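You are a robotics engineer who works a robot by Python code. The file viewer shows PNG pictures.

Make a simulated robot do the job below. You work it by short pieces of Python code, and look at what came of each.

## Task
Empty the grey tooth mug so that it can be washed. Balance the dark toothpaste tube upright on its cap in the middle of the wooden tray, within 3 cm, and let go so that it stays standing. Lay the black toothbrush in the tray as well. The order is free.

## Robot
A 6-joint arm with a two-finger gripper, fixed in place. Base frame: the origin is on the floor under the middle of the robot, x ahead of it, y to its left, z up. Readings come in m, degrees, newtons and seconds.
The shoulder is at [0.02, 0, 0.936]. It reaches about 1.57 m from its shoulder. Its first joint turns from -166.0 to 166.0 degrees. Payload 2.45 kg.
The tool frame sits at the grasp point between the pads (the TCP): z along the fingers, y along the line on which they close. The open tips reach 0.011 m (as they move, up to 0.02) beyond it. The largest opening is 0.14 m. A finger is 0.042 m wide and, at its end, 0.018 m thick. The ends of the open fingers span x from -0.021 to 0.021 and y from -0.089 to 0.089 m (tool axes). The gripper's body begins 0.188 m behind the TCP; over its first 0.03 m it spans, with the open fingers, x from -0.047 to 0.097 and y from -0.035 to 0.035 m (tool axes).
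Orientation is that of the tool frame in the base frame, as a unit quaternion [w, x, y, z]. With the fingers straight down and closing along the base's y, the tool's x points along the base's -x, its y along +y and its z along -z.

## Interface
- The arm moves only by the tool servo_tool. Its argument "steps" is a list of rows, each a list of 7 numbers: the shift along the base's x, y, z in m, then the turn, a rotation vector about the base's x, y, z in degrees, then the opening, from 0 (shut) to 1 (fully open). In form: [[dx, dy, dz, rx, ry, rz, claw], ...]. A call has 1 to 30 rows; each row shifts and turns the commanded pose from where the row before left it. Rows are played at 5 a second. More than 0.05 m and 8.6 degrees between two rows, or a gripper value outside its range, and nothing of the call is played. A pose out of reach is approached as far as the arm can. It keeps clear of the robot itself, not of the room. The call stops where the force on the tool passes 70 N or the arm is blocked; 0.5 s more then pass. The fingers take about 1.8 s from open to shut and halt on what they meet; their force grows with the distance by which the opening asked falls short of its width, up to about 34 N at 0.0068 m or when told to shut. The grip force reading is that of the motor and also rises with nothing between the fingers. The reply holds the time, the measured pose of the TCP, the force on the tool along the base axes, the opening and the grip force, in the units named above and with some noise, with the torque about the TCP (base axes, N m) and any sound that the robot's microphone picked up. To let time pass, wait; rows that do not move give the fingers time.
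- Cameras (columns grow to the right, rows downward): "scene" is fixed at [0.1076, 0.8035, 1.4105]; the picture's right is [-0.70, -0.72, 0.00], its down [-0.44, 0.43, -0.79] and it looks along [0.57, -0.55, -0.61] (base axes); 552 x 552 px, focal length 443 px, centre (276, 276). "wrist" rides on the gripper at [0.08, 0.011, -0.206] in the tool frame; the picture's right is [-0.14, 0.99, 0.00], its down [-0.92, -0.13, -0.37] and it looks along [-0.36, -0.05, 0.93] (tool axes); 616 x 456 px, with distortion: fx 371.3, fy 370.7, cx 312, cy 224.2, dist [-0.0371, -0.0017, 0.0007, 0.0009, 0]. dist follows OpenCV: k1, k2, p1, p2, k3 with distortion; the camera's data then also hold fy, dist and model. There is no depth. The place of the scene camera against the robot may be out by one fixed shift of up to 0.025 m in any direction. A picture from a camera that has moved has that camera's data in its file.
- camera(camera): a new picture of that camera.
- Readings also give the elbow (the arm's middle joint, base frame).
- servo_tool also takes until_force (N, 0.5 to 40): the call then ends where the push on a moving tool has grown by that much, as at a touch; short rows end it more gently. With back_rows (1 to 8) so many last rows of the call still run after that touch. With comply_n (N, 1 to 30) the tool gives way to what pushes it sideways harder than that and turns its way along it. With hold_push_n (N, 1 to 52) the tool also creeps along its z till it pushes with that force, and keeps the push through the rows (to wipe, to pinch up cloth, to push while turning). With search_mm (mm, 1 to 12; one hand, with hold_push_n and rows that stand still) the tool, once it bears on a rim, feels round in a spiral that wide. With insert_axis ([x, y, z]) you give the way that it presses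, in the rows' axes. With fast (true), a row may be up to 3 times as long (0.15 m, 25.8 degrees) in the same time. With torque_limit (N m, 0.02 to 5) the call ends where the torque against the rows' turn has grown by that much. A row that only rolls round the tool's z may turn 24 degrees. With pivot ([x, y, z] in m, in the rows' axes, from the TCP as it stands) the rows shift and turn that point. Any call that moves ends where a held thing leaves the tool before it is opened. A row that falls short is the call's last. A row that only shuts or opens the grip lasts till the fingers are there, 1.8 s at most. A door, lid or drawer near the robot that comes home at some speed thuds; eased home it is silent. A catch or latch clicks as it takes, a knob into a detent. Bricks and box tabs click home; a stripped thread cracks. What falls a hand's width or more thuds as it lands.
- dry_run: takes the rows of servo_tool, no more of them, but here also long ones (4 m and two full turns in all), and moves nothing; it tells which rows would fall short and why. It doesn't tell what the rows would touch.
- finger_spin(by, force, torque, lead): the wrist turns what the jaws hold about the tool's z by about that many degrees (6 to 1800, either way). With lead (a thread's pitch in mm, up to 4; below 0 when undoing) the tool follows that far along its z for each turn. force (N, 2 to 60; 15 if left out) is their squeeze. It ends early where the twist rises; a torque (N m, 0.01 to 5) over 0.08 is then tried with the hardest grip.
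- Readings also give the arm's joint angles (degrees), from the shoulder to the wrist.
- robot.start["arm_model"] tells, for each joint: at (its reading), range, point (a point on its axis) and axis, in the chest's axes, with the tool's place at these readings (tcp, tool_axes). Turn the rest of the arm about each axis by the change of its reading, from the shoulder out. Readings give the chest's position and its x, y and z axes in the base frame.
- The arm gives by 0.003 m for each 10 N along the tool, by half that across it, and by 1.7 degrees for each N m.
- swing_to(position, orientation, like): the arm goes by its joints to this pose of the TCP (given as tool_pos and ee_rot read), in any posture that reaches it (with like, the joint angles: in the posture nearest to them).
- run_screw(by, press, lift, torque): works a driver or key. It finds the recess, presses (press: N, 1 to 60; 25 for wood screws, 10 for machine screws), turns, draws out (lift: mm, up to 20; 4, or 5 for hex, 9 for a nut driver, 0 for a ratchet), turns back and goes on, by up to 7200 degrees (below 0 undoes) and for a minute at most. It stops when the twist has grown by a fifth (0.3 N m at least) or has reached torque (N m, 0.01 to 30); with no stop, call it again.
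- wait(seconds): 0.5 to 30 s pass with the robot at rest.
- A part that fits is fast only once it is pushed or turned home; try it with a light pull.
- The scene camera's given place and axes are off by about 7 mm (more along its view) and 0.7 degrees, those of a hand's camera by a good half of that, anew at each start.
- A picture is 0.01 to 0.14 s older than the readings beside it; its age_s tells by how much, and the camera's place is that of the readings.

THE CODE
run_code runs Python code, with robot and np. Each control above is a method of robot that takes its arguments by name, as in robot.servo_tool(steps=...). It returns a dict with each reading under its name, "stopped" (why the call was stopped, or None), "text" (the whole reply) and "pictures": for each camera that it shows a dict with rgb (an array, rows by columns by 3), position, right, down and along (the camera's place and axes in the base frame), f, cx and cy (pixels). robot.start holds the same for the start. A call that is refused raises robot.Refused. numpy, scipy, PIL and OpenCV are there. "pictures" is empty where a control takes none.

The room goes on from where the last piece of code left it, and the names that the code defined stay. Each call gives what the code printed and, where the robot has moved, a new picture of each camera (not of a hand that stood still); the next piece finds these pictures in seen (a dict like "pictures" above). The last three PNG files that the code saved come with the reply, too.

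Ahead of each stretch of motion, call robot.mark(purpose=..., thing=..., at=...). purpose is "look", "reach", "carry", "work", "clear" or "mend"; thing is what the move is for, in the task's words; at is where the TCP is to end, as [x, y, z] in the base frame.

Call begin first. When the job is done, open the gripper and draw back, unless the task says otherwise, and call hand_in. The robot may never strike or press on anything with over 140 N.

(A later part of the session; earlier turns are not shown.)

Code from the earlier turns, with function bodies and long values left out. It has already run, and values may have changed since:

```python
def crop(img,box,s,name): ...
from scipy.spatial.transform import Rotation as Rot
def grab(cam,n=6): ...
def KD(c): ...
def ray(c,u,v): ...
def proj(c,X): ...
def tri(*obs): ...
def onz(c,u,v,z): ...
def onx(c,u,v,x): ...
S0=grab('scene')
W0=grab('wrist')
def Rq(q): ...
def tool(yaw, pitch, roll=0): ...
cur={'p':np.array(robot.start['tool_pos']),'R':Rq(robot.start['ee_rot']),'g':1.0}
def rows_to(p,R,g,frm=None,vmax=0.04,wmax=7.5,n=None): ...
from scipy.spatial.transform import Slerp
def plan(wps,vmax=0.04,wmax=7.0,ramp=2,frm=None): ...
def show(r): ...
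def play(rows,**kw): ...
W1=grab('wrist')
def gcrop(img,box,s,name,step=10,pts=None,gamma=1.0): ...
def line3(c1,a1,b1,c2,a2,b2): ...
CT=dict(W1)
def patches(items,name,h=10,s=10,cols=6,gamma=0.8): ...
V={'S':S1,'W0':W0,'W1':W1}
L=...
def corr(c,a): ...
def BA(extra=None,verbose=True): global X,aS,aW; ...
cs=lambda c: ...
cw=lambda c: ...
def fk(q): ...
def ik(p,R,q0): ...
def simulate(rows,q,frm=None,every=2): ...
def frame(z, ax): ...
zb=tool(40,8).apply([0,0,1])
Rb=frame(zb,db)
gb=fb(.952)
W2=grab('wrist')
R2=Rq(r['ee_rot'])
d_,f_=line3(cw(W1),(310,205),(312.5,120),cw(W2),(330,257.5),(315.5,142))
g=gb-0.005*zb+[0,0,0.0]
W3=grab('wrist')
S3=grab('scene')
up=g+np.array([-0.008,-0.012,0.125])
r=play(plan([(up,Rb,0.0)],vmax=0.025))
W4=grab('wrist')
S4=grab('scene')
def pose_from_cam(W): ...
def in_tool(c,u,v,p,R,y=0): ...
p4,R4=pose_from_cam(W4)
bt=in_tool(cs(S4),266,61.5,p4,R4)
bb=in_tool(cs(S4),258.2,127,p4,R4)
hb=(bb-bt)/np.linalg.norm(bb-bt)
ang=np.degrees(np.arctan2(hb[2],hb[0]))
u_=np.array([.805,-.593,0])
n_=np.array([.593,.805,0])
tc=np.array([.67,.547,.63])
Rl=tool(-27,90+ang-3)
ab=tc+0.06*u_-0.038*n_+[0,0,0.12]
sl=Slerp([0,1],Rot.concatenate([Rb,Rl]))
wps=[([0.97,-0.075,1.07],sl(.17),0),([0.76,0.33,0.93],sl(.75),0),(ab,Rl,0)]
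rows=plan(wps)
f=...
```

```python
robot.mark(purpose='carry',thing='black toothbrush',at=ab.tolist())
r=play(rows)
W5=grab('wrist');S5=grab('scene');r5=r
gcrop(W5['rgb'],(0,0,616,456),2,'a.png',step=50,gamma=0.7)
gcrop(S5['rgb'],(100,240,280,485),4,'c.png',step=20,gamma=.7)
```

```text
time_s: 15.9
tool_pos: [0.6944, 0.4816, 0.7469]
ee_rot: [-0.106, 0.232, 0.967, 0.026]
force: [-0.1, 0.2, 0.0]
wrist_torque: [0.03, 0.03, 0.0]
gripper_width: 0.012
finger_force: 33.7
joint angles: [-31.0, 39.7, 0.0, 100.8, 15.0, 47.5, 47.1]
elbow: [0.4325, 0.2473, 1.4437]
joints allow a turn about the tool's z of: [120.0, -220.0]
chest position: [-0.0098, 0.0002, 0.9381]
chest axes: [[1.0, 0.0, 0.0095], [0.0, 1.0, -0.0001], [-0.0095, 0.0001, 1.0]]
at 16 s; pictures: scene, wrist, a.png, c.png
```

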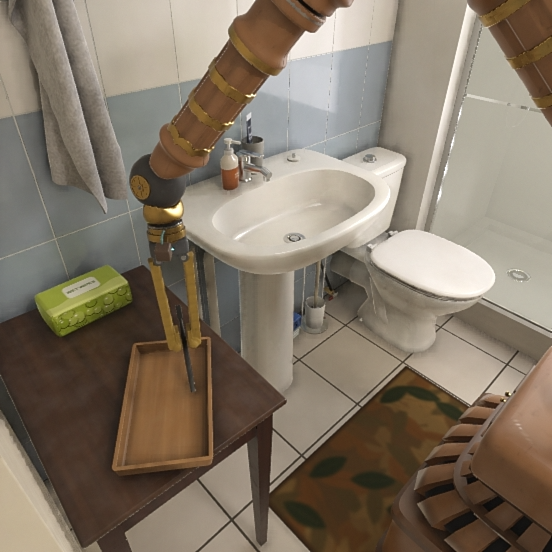

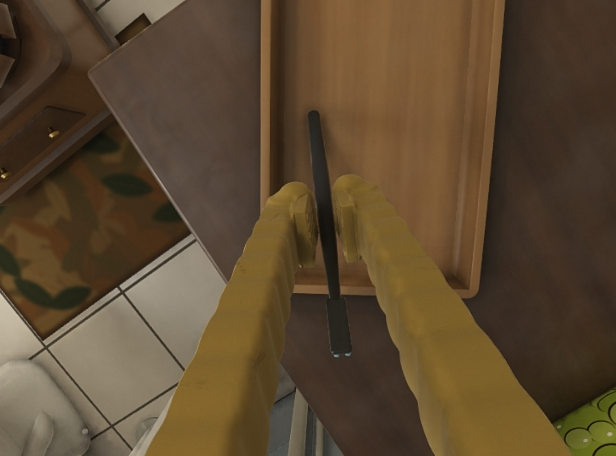

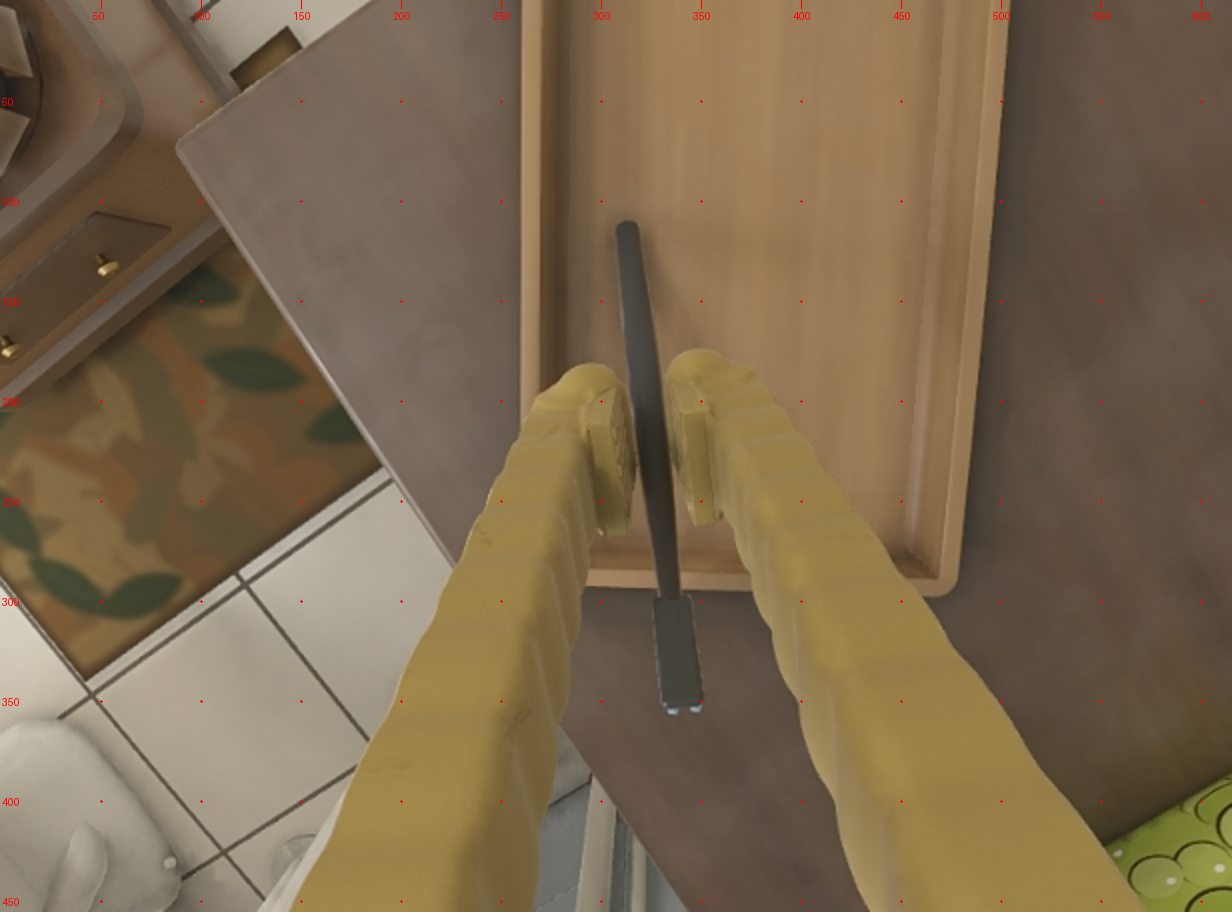

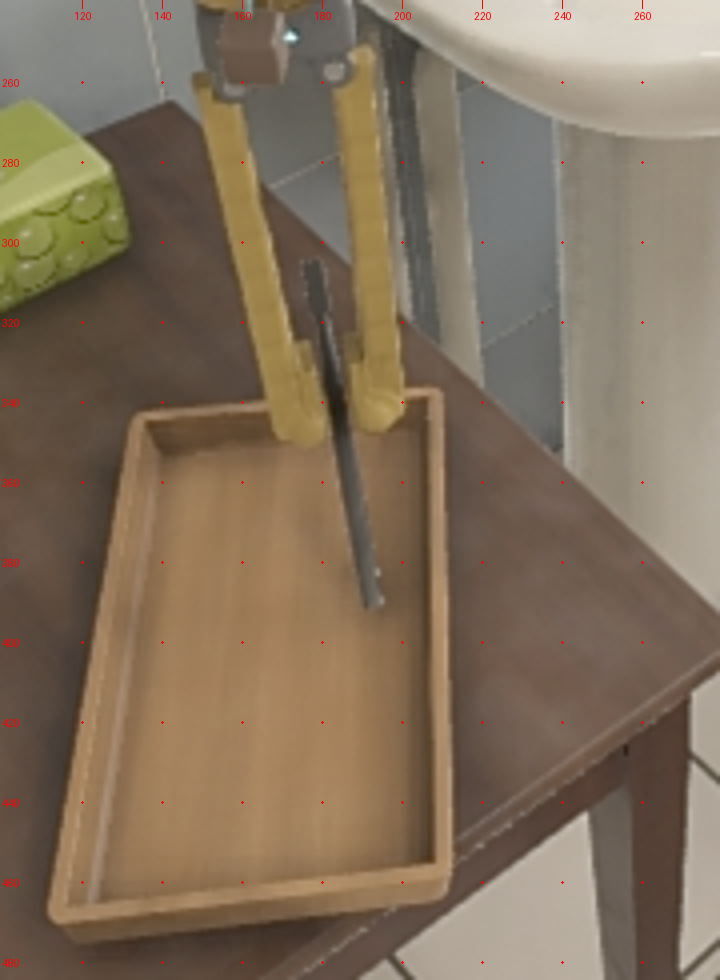

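```python
p5,R5=pose_from_cam(W5)
e=tri((cs(S5),193,390),(cw(W5),313,110.5));h=tri((cs(S5),177.2,304.5),(cw(W5),340.5,352.5))
print(e,h,np.linalg.norm(e[0]-h[0]),R5.inv().apply(e[0]-p5),R5.inv().apply(h[0]-p5))
gcrop(W5['rgb'],(410,230,510,320),9,'a.png',gamma=0.7)
patches([('tc',W5,88,74),('tc',S4,286,401),('f1',W5,45.5,347),('f2',W5,121.5,291.5),('f5',W5,111,426),('in',W5,469.5,289.5),('in',S4,135.6,344.8),('in',S4,206.6,338.6),('in',S4,208.5,455),('in',S4,116.3,466)],'b.png',cols=5)
print(tri((cs(S4),286,401),(cw(W5),88,74)))
print(tri((cs(S4),135.6,344.8),(cw(W5),469.5,289.5)))
print(proj(cw(W5),[X['f1'],X['f2'],X['f5']]))
```

```text
(array([0.6308, 0.5128, 0.6709]), [0.0011, 0.0011]) (array([0.7504, 0.4519, 0.788 ]), [0.0001, 0.0001]) 0.17807016767088585 [ 0.0524 -0.0003  0.0904] [-0.0527  0.0001 -0.0533]
(array([0.4945, 0.3798, 0.6467]), [0.0007, 0.0007])
(array([0.8126, 0.5358, 0.6804]), [0.0006, 0.0006])
[[ 44.0037 347.8207]
 [121.0675 292.0735]
 [109.6429 426.4102]]
at 16 s; pictures: a.png, b.png
```

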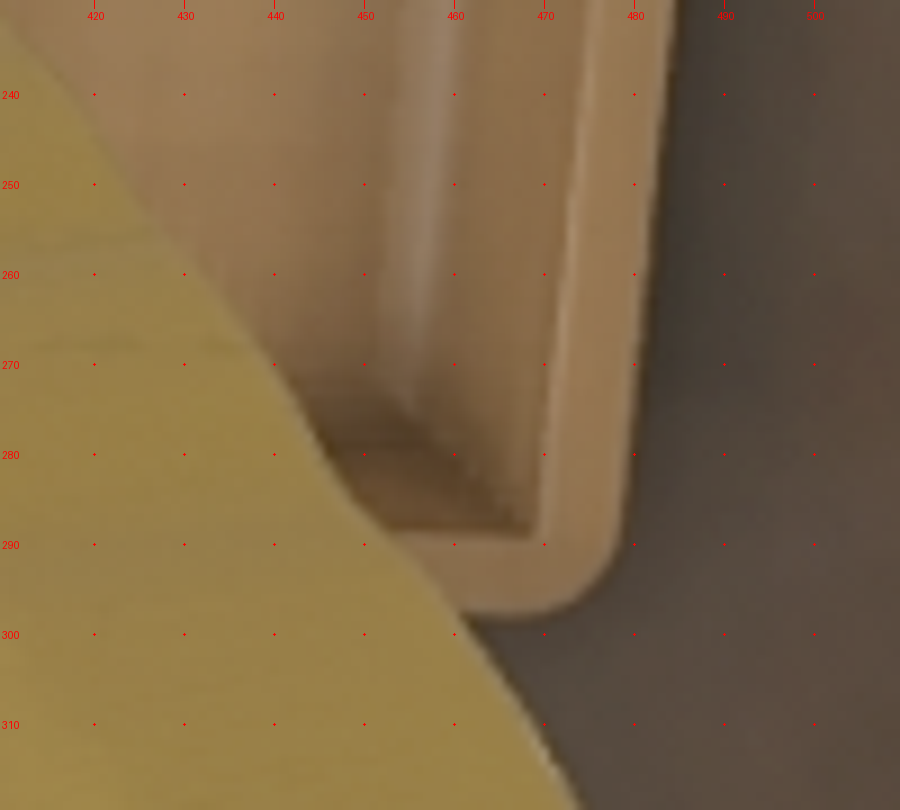

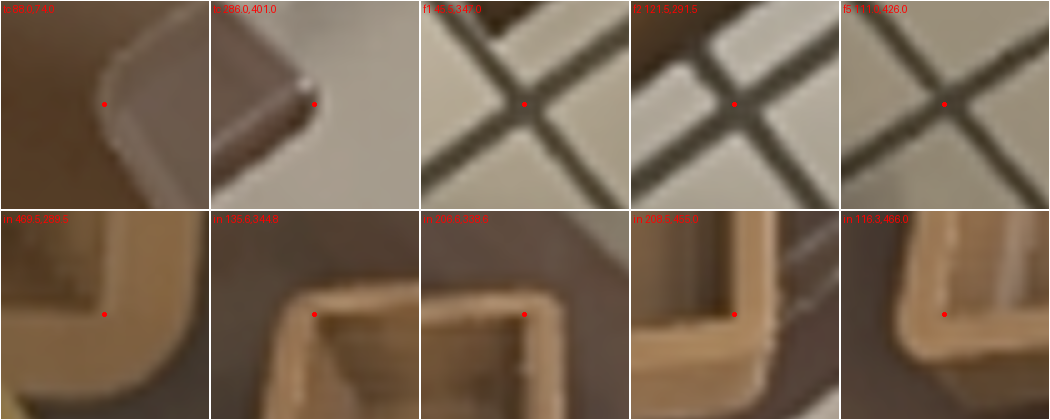

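```python
V['W5']=W5
L['f1']['W5']=(45.6,347.1);L['f2']['W5']=(121.5,291.5);L['f5']['W5']=(111.3,426)
L['tray']={'S':(135.6,344.8),'W5':(469.3,289.3)}
L['tab']={'S':(285.3,399.3),'W5':(89,74)}
BA(verbose=False);print(X['tray'],X['tab'],X['crL'],X['crR'])
zr=X['tray'][2]
T=np.array([onz(cs(S4),u,v,zr) for u,v in [(135.6,344.8),(206.7,338.5),(208.6,455.2),(116.5,466.2)]]);tc=T.mean(0)
u_=(T[0]+T[1]-T[2]-T[3])/2;print(T,tc,np.linalg.norm(u_),np.linalg.norm(T[0]-T[1]));u_/=np.linalg.norm(u_);n_=np.cross([0,0,1],u_);print(u_)
print('floor',tri((cs(S4),140,354),(cw(W5),453,274)))
E=tri((cs(S5),193,390),(cw(W5),313,110.5))[0];H=tri((cs(S5),177.2,304.5),(cw(W5),340.5,352.5))[0]
Et=R5.inv().apply(E-p5);Ht=R5.inv().apply(H-p5)
loc=lambda p:np.array([(p-tc)@u_,(p-tc)@n_,p[2]]).round(4)
print(loc(E),loc(H),loc(p5),cur['p']-p5,(cur['R']*R5.inv()).as_rotvec(degrees=True))
zf=0.657
def at(al,la,z):return np.array([*(tc+al*u_+la*n_)[:2],z])
wps=[]
for dp,al,ze in((8,-.04,zf+.018),(20,-.07,zf+.011),(33,-.072,zf+.010)):
    R=tool(-29,90+ang-3+dp);p=at(al,-.054,ze)-R.apply(Et);wps.append((p,R,0))
    print(loc(p),'head',loc(p+R.apply(Ht)),'corner',loc(p+R.apply([-.021,-.025,.017])),'wrist',p+R.apply([0,0,-.32]))
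rows=plan(wps,vmax=.015,wmax=4);print(len(rows));q,f=simulate(rows,r['joint angles'])
```

```text
cost 12.754698591769047 scene [0.0083 0.0026 0.0106] [ 0.4016 -0.0537 -0.7383] wrist [-0.0064  0.0068  0.0083] [ 0.049  -0.3086  0.0557] wall 1.1497944031459288
[0.8171 0.5344 0.6796] [0.5004 0.379  0.6496] [ 1.0894 -0.0363  0.9988] [ 1.1092 -0.0712  0.9983]
[[0.8174 0.5346 0.6796]
 [0.725  0.4078 0.6796]
 [0.4928 0.5769 0.6796]
 [0.5848 0.7035 0.6796]] [0.655  0.5557 0.6796] 0.2873800106898235 0.15680710920218402
[ 0.8088 -0.5881 -0.    ]
floor (array([0.8099, 0.5332, 0.655 ]), [0.0004, 0.0004])
[ 0.0096 -0.0478  0.6704] [ 0.1412 -0.0268  0.7892] [ 0.0758 -0.0377  0.7476] [0.0017 0.0002 0.0024] [-0.1934 -0.1358  0.0606]
[ 0.0362 -0.0448  0.7424] head [ 0.1069 -0.0354  0.7746] corner [ 0.0529 -0.0679  0.7191] wrist [0.7558 0.4439 1.0422]
[ 0.0184 -0.0433  0.7179] head [ 0.0943 -0.0333  0.7346] corner [ 0.03   -0.0671  0.6923] wrist [0.7947 0.4266 0.9879]
[ 0.0253 -0.0422  0.6956] head [ 0.1029 -0.032   0.6947] corner [ 0.031  -0.0667  0.6687] wrist [0.8502 0.3961 0.92  ]
10
0 [0.689 0.484 0.75 ] [-31.  39.   0. 102.  16.  48.  47.] wrist [0.76 0.45 1.06]
2 [0.663 0.495 0.745] [-31.  39.   0. 102.  21.  50.  44.] wrist [0.75 0.45 1.05]
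4 [0.648 0.507 0.729] [-30.  42.   0. 101.  29.  55.  39.] wrist [0.78 0.44 1.01]
6 [0.645 0.51  0.711] [-28.  46.   0.  99.  34.  62.  33.] wrist [0.81 0.42 0.97]
8 [0.649 0.508 0.698] [-26.  50.   0.  96.  38.  69.  30.] wrist [0.84 0.4  0.93]
9 [0.651 0.507 0.696] [-25.  50.   0.  95.  38.  70.  29.] wrist [0.85 0.4  0.92]
at 16 s; pictures: none, as the robot has not moved
```

```python
zf=0.656
wps=[]
for dp,al,ze in((8,-.04,zf+.019),(20,-.07,zf+.012),(35,-.072,zf+.009)):
    R=tool(-29,90+ang-3+dp);p=at(al,-.052,ze)-R.apply(Et);wps.append((p,R,0))
robot.mark(purpose='carry',thing='black toothbrush',at=p.tolist())
r=play(plan(wps,vmax=.015,wmax=4))
W6=grab('wrist');S6=grab('scene');p6,R6=pose_from_cam(W6)
print(loc(p6),loc(p6+R6.apply([-.021,-.025,.017])))
gcrop(W6['rgb'],(180,40,520,420),3,'a.png',step=20,gamma=0.7)
gcrop(S6['rgb'],(130,320,250,480),6,'c.png',step=10,gamma=.7)
```

```text
time_s: 18.2
tool_pos: [0.6521, 0.5066, 0.6893]
ee_rot: [-0.39, 0.229, 0.886, 0.101]
force: [-0.4, -0.7, -0.4]
wrist_torque: [0.0, 0.04, 0.0]
gripper_width: 0.012
finger_force: 33.6
joint angles: [-24.9, 52.7, 0.0, 93.2, 39.0, 72.1, 28.7]
elbow: [0.5516, 0.2497, 1.3222]
joints allow a turn about the tool's z of: [140.0, -200.0]
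chest position: [-0.0098, 0.0002, 0.9381]
chest axes: [[1.0, 0.0, 0.0095], [0.0, 1.0, -0.0001], [-0.0095, 0.0001, 1.0]]
[ 0.0254 -0.0413  0.6884] [ 0.03   -0.066   0.6615]
at 18 s; pictures: scene, wrist, a.png, c.png
```

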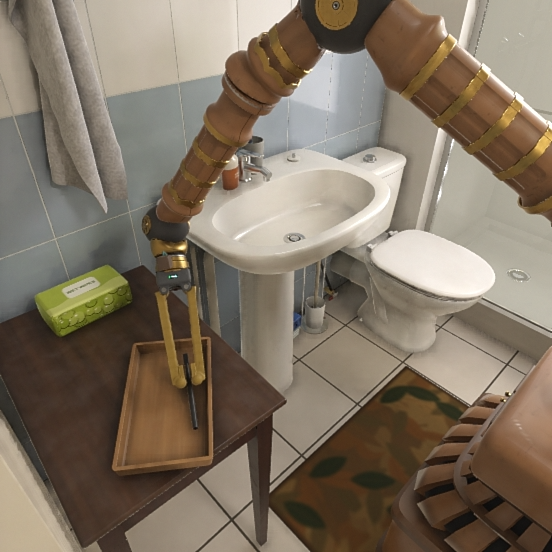

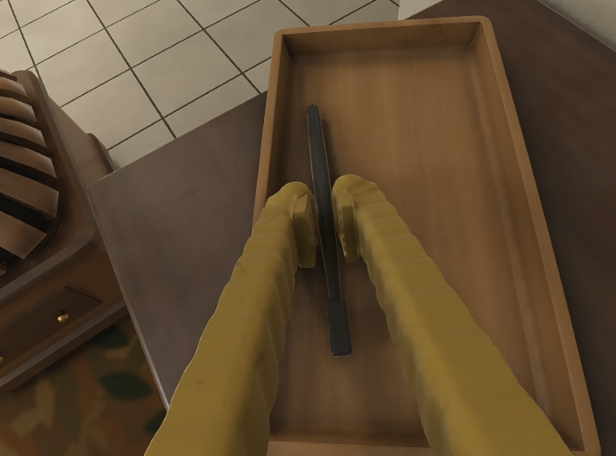

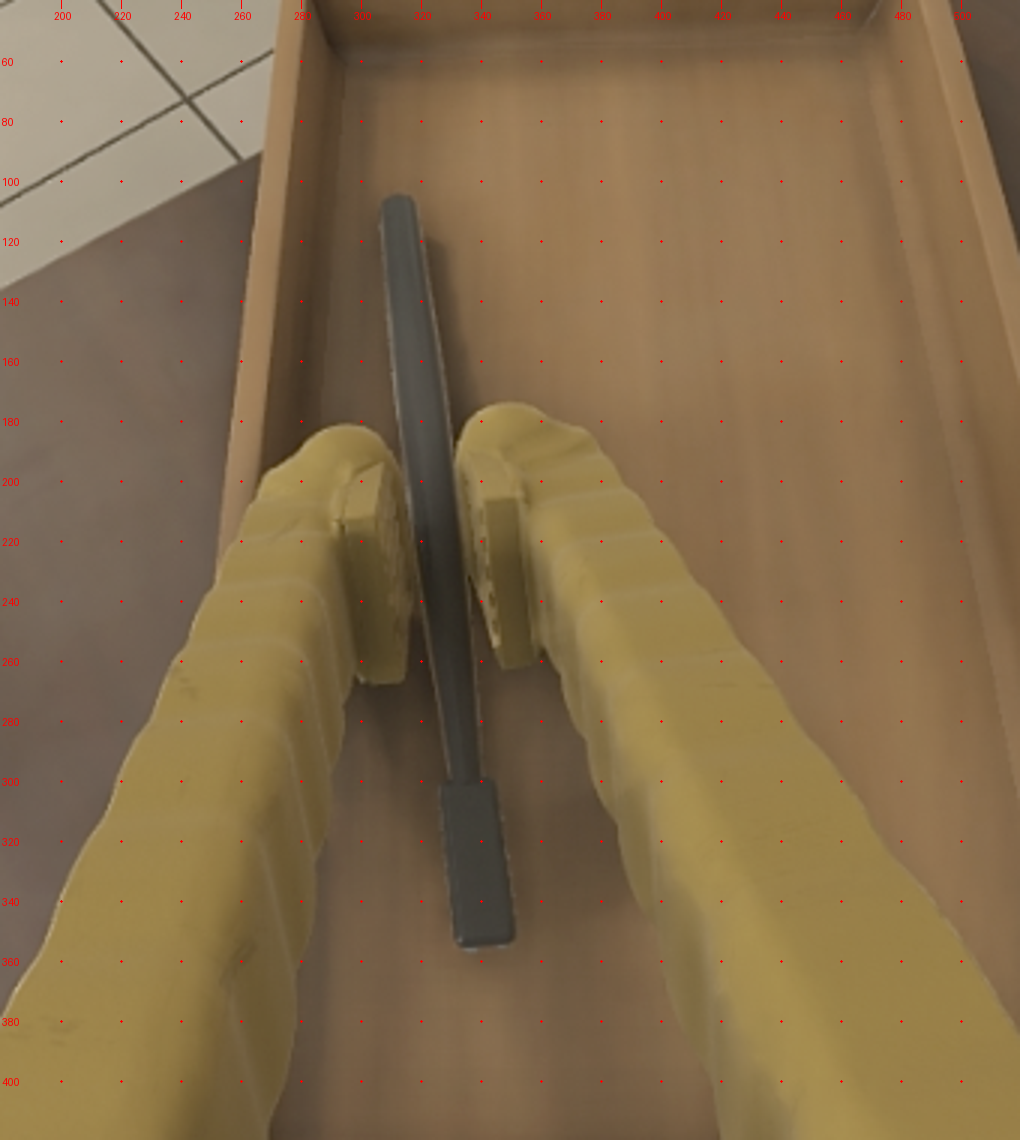

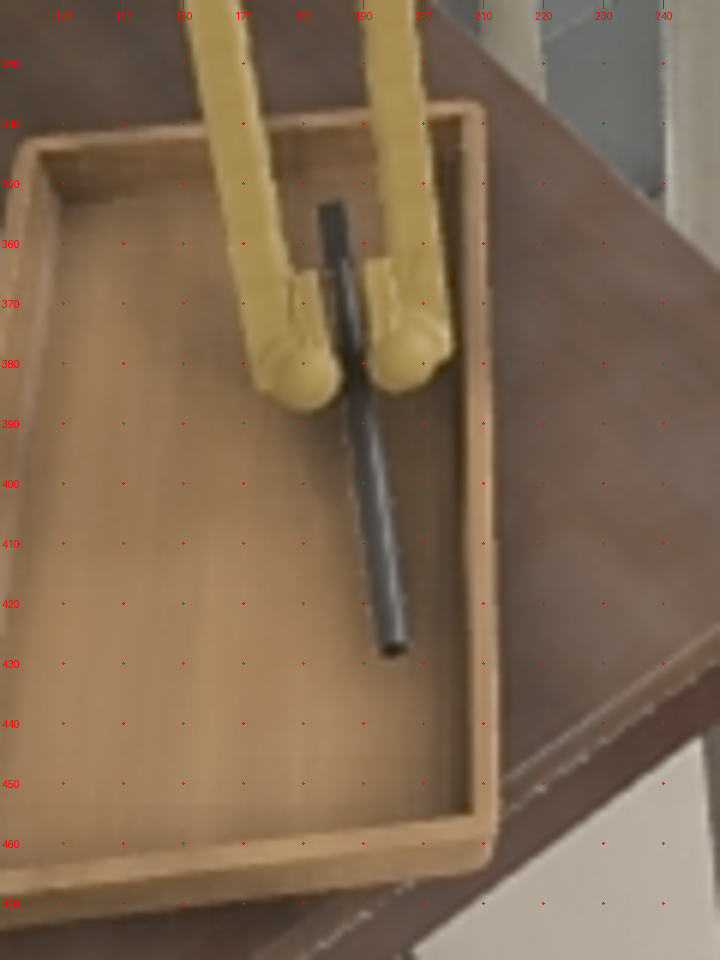

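```python
E=tri((cs(S6),195,427.7),(cw(W6),312,105));H=tri((cs(S6),184.7,353.3),(cw(W6),341,354));print(loc(E[0]),loc(H[0]),E[1],H[1])
robot.mark(purpose='carry',thing='black toothbrush',at=(cur['p']+0.004*n_+[0,0,-.009]).tolist())
rows=[[*(0.001*n_*(i<4)+[0,0,-.0015]),0,0,0,0] for i in range(6)]
r=play([[float(a) for a in x] for x in rows],until_force=2.5)
W7=grab('wrist');S7=grab('scene');p7,R7=pose_from_cam(W7)
print(loc(p7),loc(p7+R7.apply([-.021,-.025,.017])))
gcrop(W7['rgb'],(180,40,520,420),3,'a.png',step=20,gamma=0.7)
gcrop(S7['rgb'],(130,320,250,480),6,'c.png',step=10,gamma=.7)
```

```text
[-0.076  -0.053   0.6664] [ 0.1032 -0.031   0.6809] [0.0002, 0.0002] [0.0005, 0.0005]
time_s: 19.9
tool_pos: [0.655, 0.5103, 0.6813]
ee_rot: [-0.389, 0.229, 0.887, 0.1]
force: [0.1, -0.7, 0.7]
wrist_torque: [0.02, 0.0, 0.02]
gripper_width: 0.012
finger_force: 34.1
joint angles: [-25.0, 53.3, 0.0, 92.5, 39.0, 72.0, 28.8]
elbow: [0.5546, 0.2491, 1.3138]
joints allow a turn about the tool's z of: [140.0, -200.0]
chest position: [-0.0098, 0.0002, 0.9381]
chest axes: [[1.0, 0.0, 0.0095], [0.0, 1.0, -0.0001], [-0.0095, 0.0001, 1.0]]
stopped in row 6: the force on the tool changed by as much as was asked; the commanded pose now lies on the row's line, as far along as the tool got
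[ 0.0245 -0.035   0.6826] [ 0.0292 -0.0597  0.6557]
at 20 s; pictures: scene, wrist, a.png, c.png
```

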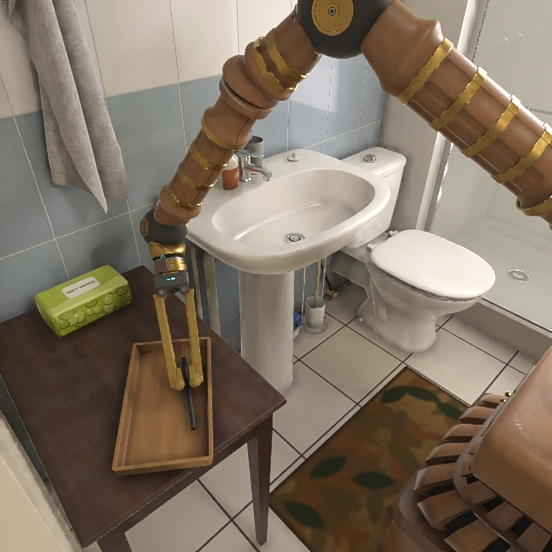

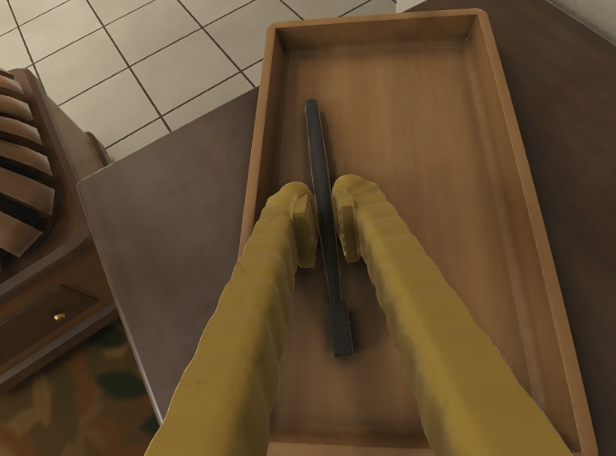

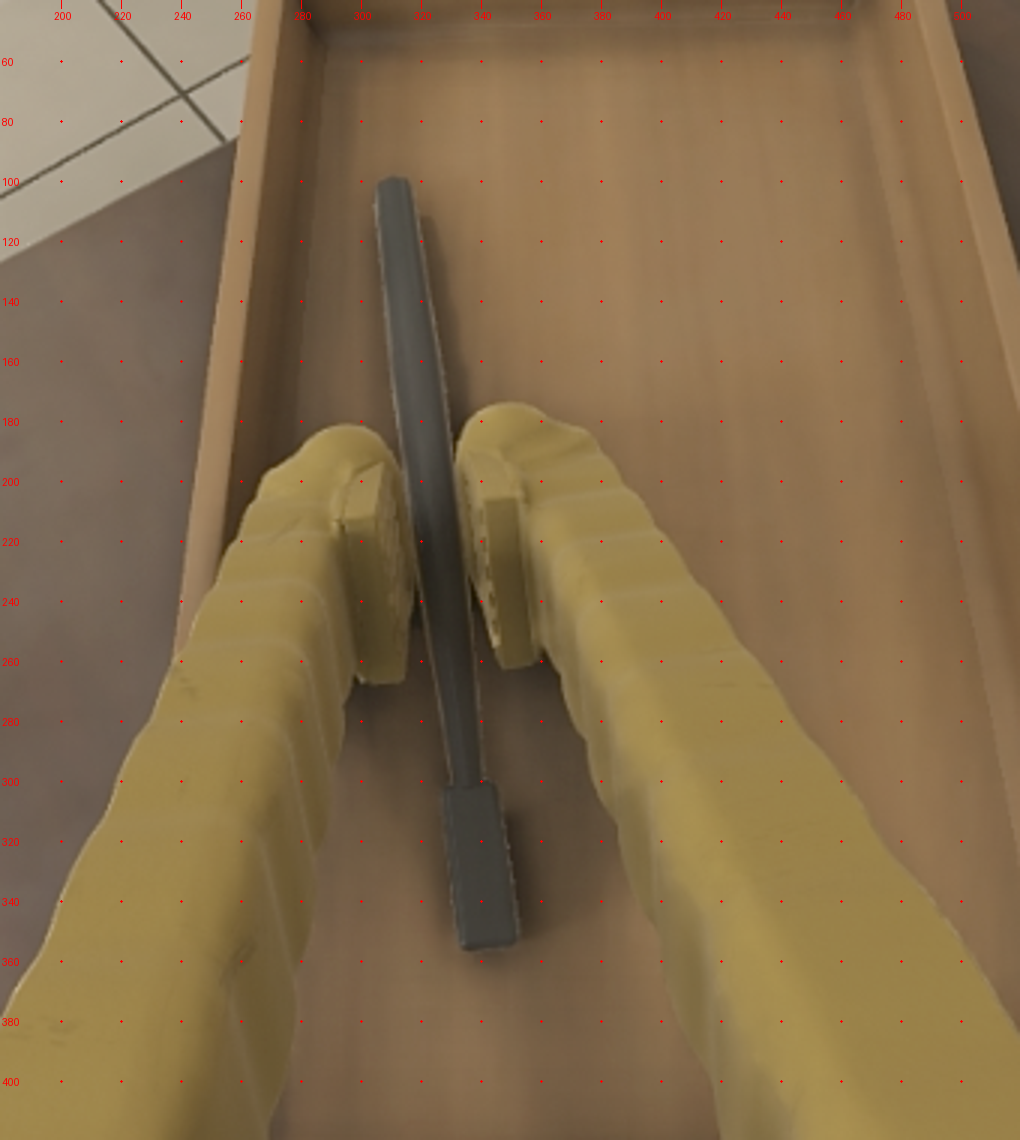

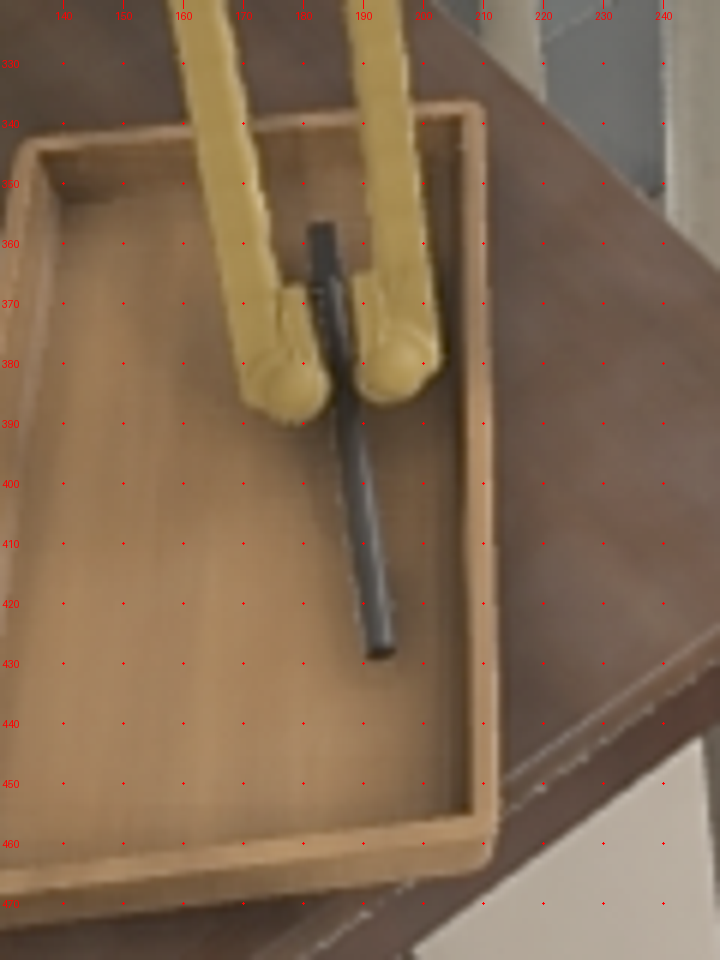

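```python
gcrop(W4['rgb'],(300,360,460,456),6,'a.png',step=10,gamma=0.7)
gcrop(W2['rgb'],(350,380,470,456),6,'b.png',step=10,gamma=0.7)
for x in (1.05,1.1,1.13,1.149):
    print(x,[onx(cw(W4),u,v,x).round(3) for u,v in((411,393),(385,415),(362,440),(345,455))],[onx(cw(W2),u,v,x).round(3) for u,v in((432,433),(410,455))])
print([onx(cw(W4),u,v,1.149).round(3) for u,v in((362,432),(15,350),(459,174))])
L['crL']['W4']=(381.3,65.3);L['crR']['W4']=(322.5,76.5);V['W4']=W4
patches([('L',W4,381.3,65.3),('R',W4,322.5,76.5),('w',W4,15,350),('w',W4,459,174),('w',W2,340.3,333.3),('R',W3,351.5,267.5)],'c.png')
print(proj(cw(W4),[X['crL'],X['crR'],X['w2'],X['w3']]),proj(cw(W3),X['crR']))
```

```text
1.05 [array([ 1.05 , -0.098,  1.191]), array([ 1.05 , -0.121,  1.19 ]), array([ 1.05 , -0.14 ,  1.193]), array([ 1.05 , -0.153,  1.193])] [array([ 1.05, -0.07,  1.16]), array([ 1.05 , -0.098,  1.159])]
1.1 [array([ 1.1  , -0.045,  1.25 ]), array([ 1.1  , -0.077,  1.249]), array([ 1.1  , -0.104,  1.253]), array([ 1.1  , -0.121,  1.253])] [array([ 1.1  , -0.012,  1.234]), array([ 1.1  , -0.048,  1.233])]
1.13 [array([ 1.13 , -0.014,  1.285]), array([ 1.13 , -0.051,  1.285]), array([ 1.13 , -0.082,  1.289]), array([ 1.13 , -0.102,  1.289])] [array([1.13 , 0.022, 1.278]), array([ 1.13 , -0.019,  1.277])]
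1.149 [array([1.149, 0.006, 1.308]), array([ 1.149, -0.034,  1.307]), array([ 1.149, -0.068,  1.312]), array([ 1.149, -0.09 ,  1.312])] [array([1.149, 0.044, 1.306]), array([ 1.149, -0.   ,  1.305])]
[array([ 1.149, -0.066,  1.304]), array([ 1.149, -0.269,  1.106]), array([1.149, 0.137, 1.105])]
[[379.4384  66.9331]
 [320.087   77.3071]
 [ 21.7159 345.3843]
 [457.8445 173.6707]] [[353.1814 267.2255]]
at 20 s; pictures: a.png, b.png, c.png
```

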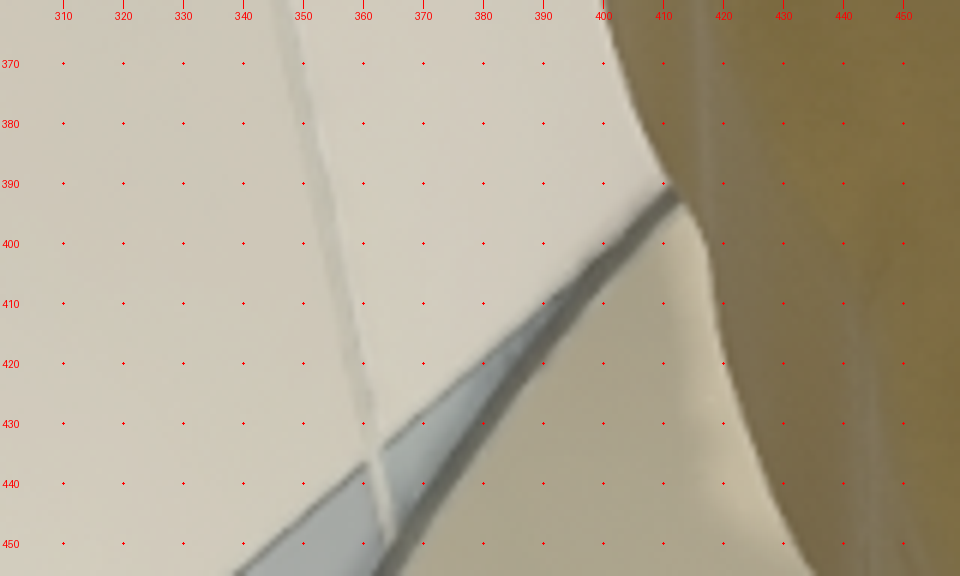

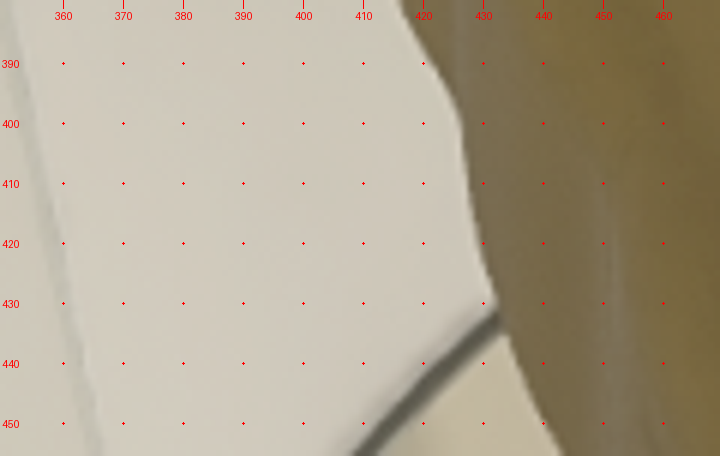

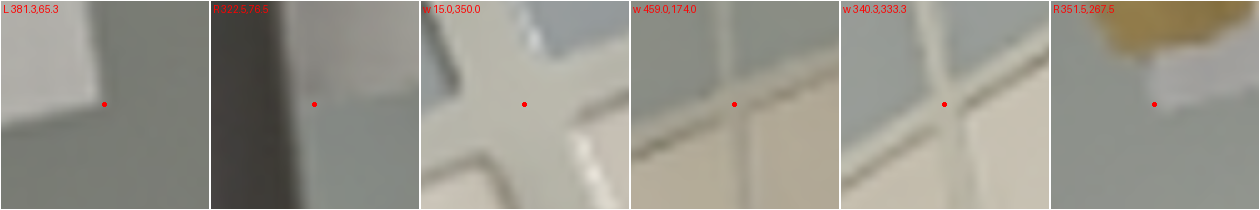

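```python
L['crL']['W4']=(381,65);L['crR'].pop('W4');L['w2']['W4']=(14,350);L['w3']['W4']=(458.5,173.3);V['W3']=W3;L['crR']['W3']=(351.5,268.5)
BA(verbose=False);print(X['crL'],X['crR'],X['tray'],X['w1'])
cm=(X['crL']+X['crR'])/2;cd=X['crR']-X['crL'];yawt=np.degrees(np.arctan2(cd[1],cd[0]));print(cm,yawt)
Rt=tool(yawt,50);zt=Rt.apply([0,0,1])
gt=np.array([cm[0]-.001,cm[1],.958]);pre=gt-0.085*zt
f0=dict(cur);f0['g']=.16
sl=Slerp([0,1],Rot.concatenate([cur['R'],Rt]))
upw=cur['p']+[0,0,.06]
rowsA=plan([(upw,cur['R'],.16)],frm=f0,vmax=.025,ramp=1)
f1={'p':upw,'R':cur['R'],'g':.16}
rowsB=plan([([.76,.38,.93],sl(.42),.18),([.99,.10,1.07],sl(.9),.18),(pre,Rt,.18)],frm=f1);print(len(rowsA),len(rowsB))
q,f=simulate(rowsA+rowsB,r['joint angles'])
print(robot.dry_run(steps=rowsA+rowsB)['text'])
```

```text
cost 15.899280010090672 scene [0.0071 0.0083 0.0149] [ 0.4844  0.0186 -0.7174] wrist [-0.0073  0.0007  0.0098] [-0.1376 -0.2584  0.0701] wall 1.149465225628647
[ 1.0879 -0.0369  0.9937] [ 1.1096 -0.0719  0.9929] [0.8113 0.5361 0.6804] [ 1.1498 -0.0657  1.1001]
[ 1.0987 -0.0544  0.9933] -58.189905489534056
4 20
0 [0.655 0.51  0.691] [-25.  52.  -0.  94.  39.  72.  29.] wrist [0.86 0.4  0.91]
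2 [0.655 0.51  0.731] [-25.  49.   0.  94.  38.  74.  31.] wrist [0.86 0.4  0.95]
4 [0.66  0.504 0.754] [-25.  47.   0.  94.  37.  73.  33.] wrist [0.86 0.39 0.98]
6 [0.687 0.47  0.817] [-25.  41.   0.  95.  29.  70.  42.] wrist [0.85 0.38 1.08]
8 [0.724 0.425 0.883] [-24.  35.   0.  94.  19.  68.  53.] wrist [0.84 0.37 1.18]
10 [0.764 0.375 0.934] [-24.  31.   0.  93.   7.  66.  63.] wrist [0.83 0.36 1.25]
12 [0.811 0.318 0.978] [-23.  29.  -0.  90.  -2.  66.  68.] wrist [0.84 0.34 1.3 ]
14 [0.863 0.256 1.019] [-21.  28.  -0.  88. -11.  66.  73.] wrist [0.85 0.31 1.33]
16 [0.918 0.19  1.051] [-18.  28.  -0.  85. -21.  65.  78.] wrist [0.87 0.28 1.35]
18 [0.971 0.124 1.068] [-16.  30.  -0.  83. -31.  63.  83.] wrist [0.9  0.25 1.35]
20 [1.021 0.059 1.061] [-13.  32.  -0.  82. -39.  60.  88.] wrist [0.93 0.21 1.32]
22 [1.061 0.003 1.031] [-11.  35.  -0.  82. -45.  56.  92.] wrist [0.95 0.17 1.28]
23 [ 1.069 -0.008  1.023] [-10.  35.  -0.  82. -46.  56.  93.] wrist [0.96 0.17 1.27]
every row is in reach
at 20 s; pictures: scene, wrist
```

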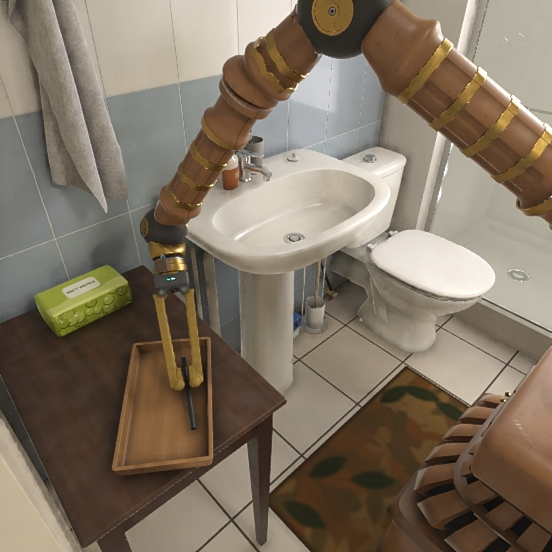

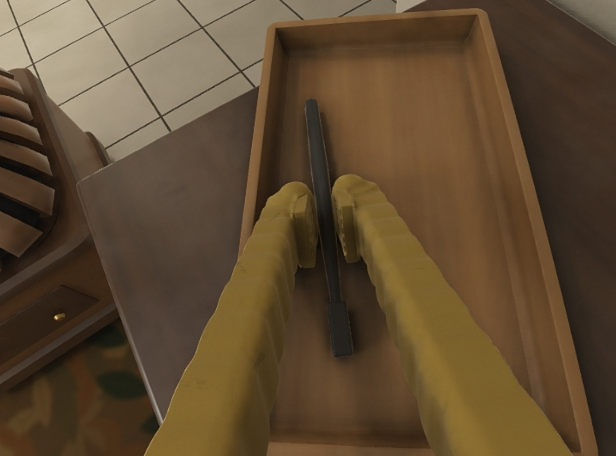

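```python
robot.mark(purpose='clear',thing='black toothbrush',at=upw.tolist())
r=play([[0,0,0,0,0,0,.16]]+rowsA)
W8=grab('wrist');S8=grab('scene')
gcrop(S8['rgb'],(100,320,250,480),6,'c.png',step=10,gamma=.7)
```

```text
time_s: 21.7
tool_pos: [0.6547, 0.5111, 0.7416]
ee_rot: [-0.389, 0.229, 0.887, 0.1]
force: [0.0, 0.0, 0.8]
wrist_torque: [-0.01, 0.0, 0.02]
gripper_width: 0.0226
finger_force: 0.0
joint angles: [-25.0, 49.5, 0.0, 92.8, 38.3, 74.6, 31.1]
elbow: [0.5313, 0.2375, 1.3541]
joints allow a turn about the tool's z of: [140.0, -200.0]
chest position: [-0.0098, 0.0002, 0.9381]
chest axes: [[1.0, 0.0, 0.0095], [0.0, 1.0, -0.0001], [-0.0095, 0.0001, 1.0]]
at 22 s; pictures: scene, wrist, c.png
```

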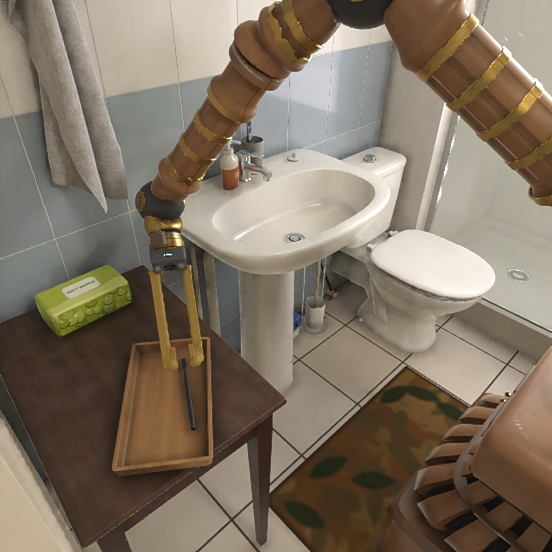

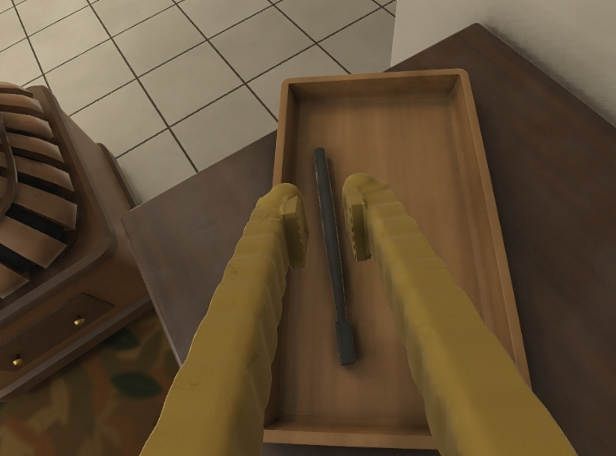

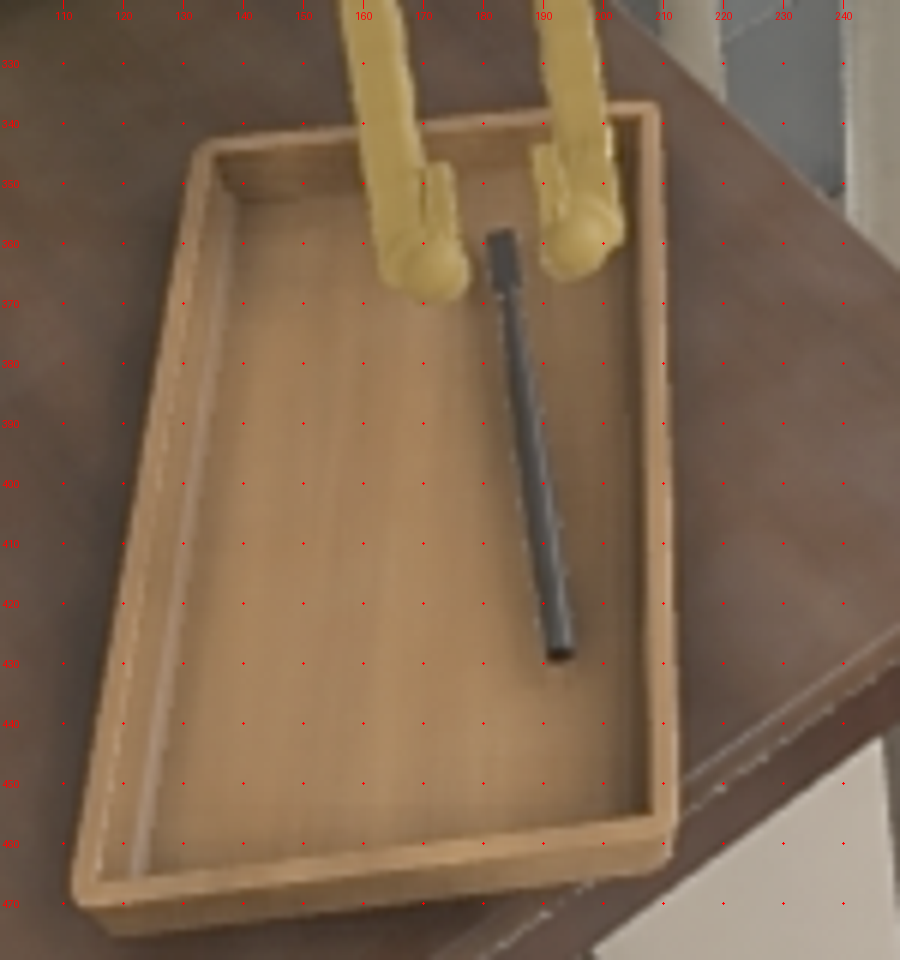

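```python
robot.mark(purpose='reach',thing='dark toothpaste tube',at=gt.tolist())
r=play(rowsB)
W9=grab('wrist');S9=grab('scene');p9,R9=pose_from_cam(W9)
gcrop(W9['rgb'],(240,60,420,280),5,'a.png',step=10,gamma=0.7,pts=proj(cw(W9),[X['crL'],X['crR'],gt]))
gcrop(S9['rgb'],(205,70,295,170),10,'b.png')
```

```text
time_s: 26.3
tool_pos: [1.0679, -0.0056, 1.0247]
ee_rot: [0.298, 0.457, 0.822, -0.164]
force: [-0.4, 0.3, -0.3]
wrist_torque: [-0.07, -0.05, -0.01]
gripper_width: 0.0257
finger_force: 0.0
joint angles: [-10.0, 36.6, 0.0, 80.9, -45.7, 55.7, 92.4]
elbow: [0.4681, 0.0822, 1.4686]
joints allow a turn about the tool's z of: [80.0, -260.0]
chest position: [-0.0098, 0.0002, 0.9381]
chest axes: [[1.0, 0.0, 0.0095], [0.0, 1.0, -0.0001], [-0.0095, 0.0001, 1.0]]
at 26 s; pictures: scene, wrist, a.png, b.png
```

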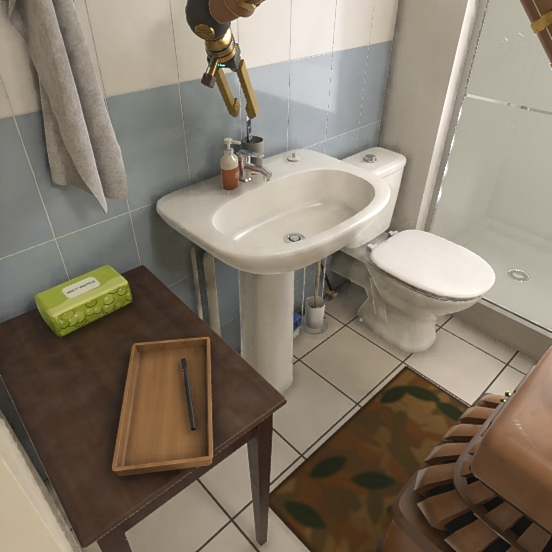

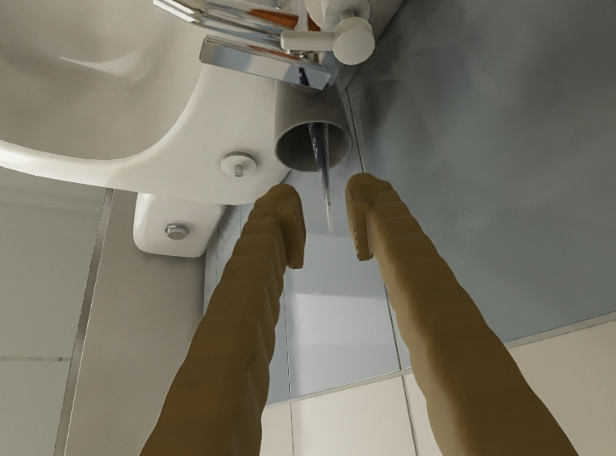

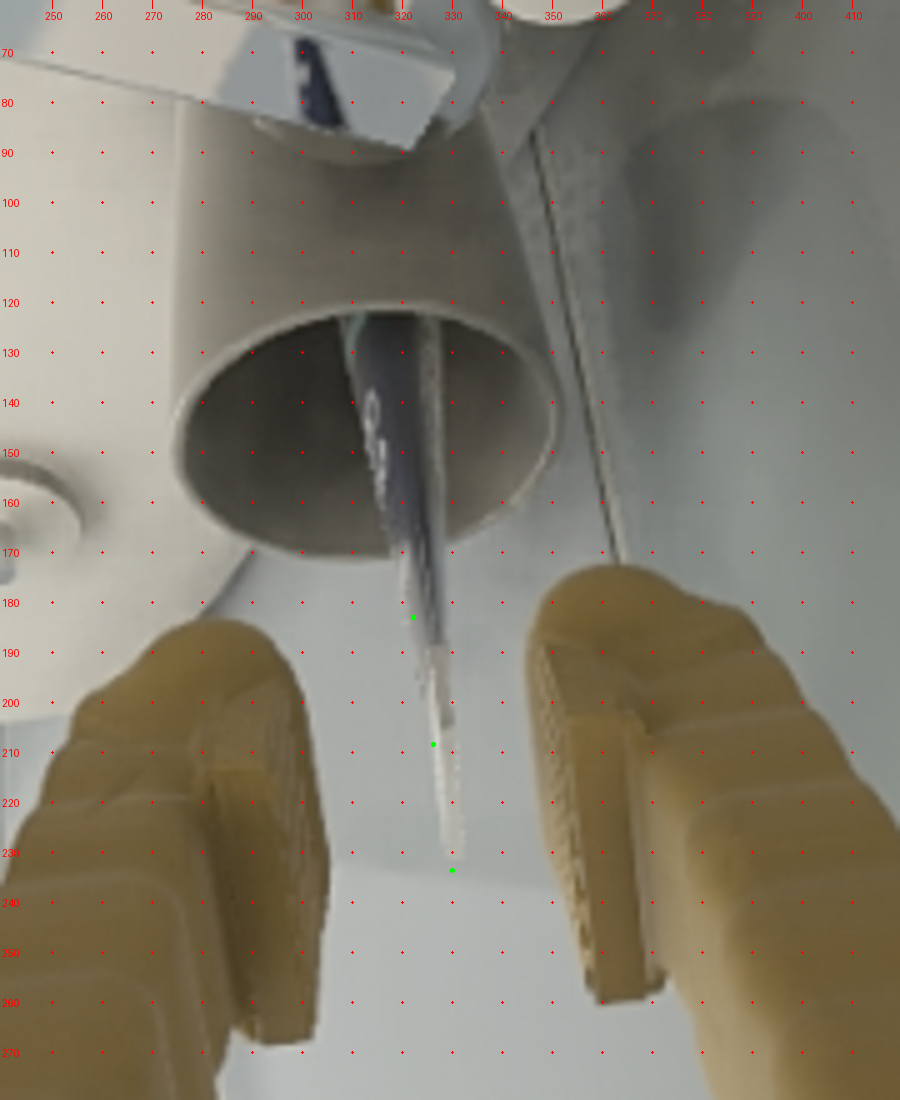

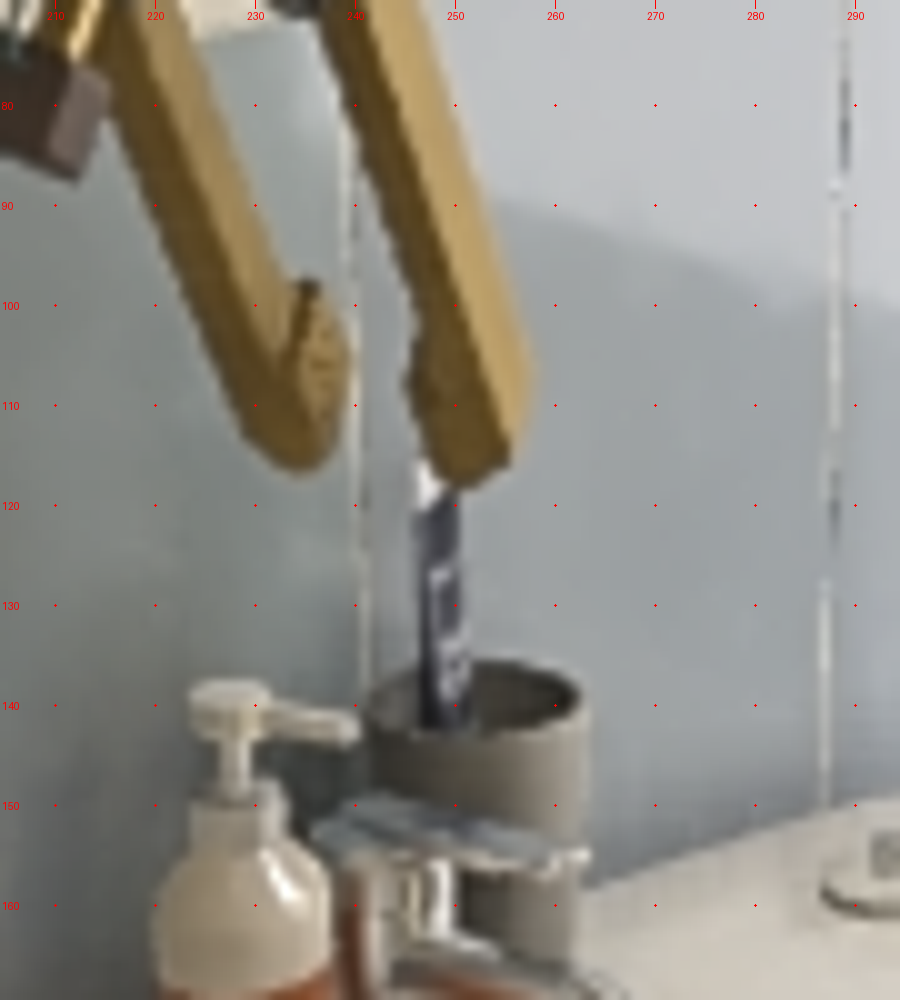

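```python
V['W9']=W9
L['crL']['W9']=(328.3,205.3);L['crR']['W9']=(330,231.3);L['plug']['W9']=(239,173.3);L['pump']['W9']=(354,46)
patches([(k,W9,*L[k]['W9']) for k in('crL','crR','plug','pump')],'a.png',h=25,s=5,cols=4)
L['pump'].pop('W9')
BA(verbose=False);print(X['crL'],X['crR'],X['tray'],X['w1'],proj(cw(W9),X['pump']))
cm=(X['crL']+X['crR'])/2;cd=X['crR']-X['crL'];print(cm,np.degrees(np.arctan2(cd[1],cd[0])))
dt,ft=line3(cw(W9),(329.2,218),(317.3,123),cw(W1),(359.1,192.5),(347.3,113));print(dt,ft(.95),ft(.995))
print('tube in tool',R9.inv().apply(ft(.958)-p9),'cmd-meas',cur['p']-p9)
```

```text
cost 18.88741453718224 scene [0.0084 0.0094 0.015 ] [ 0.5299 -0.0752 -0.6973] wrist [-0.0075  0.0008  0.0102] [-0.2088 -0.175   0.0578] wall 1.1499056369849292
[ 1.089  -0.036   0.9936] [ 1.1096 -0.0715  0.9931] [0.8121 0.5362 0.6795] [ 1.15   -0.0653  1.1004] [[355.615   50.7247]]
[ 1.0993 -0.0538  0.9933] -59.949064951816204
[ 0.0011 -0.0098  1.    ] [ 1.0993 -0.0529  0.95  ] [ 1.0994 -0.0533  0.995 ]
tube in tool [-0.0027  0.0026  0.0873] cmd-meas [ 0.0024 -0.0026 -0.0004]
at 26 s; pictures: a.png
```

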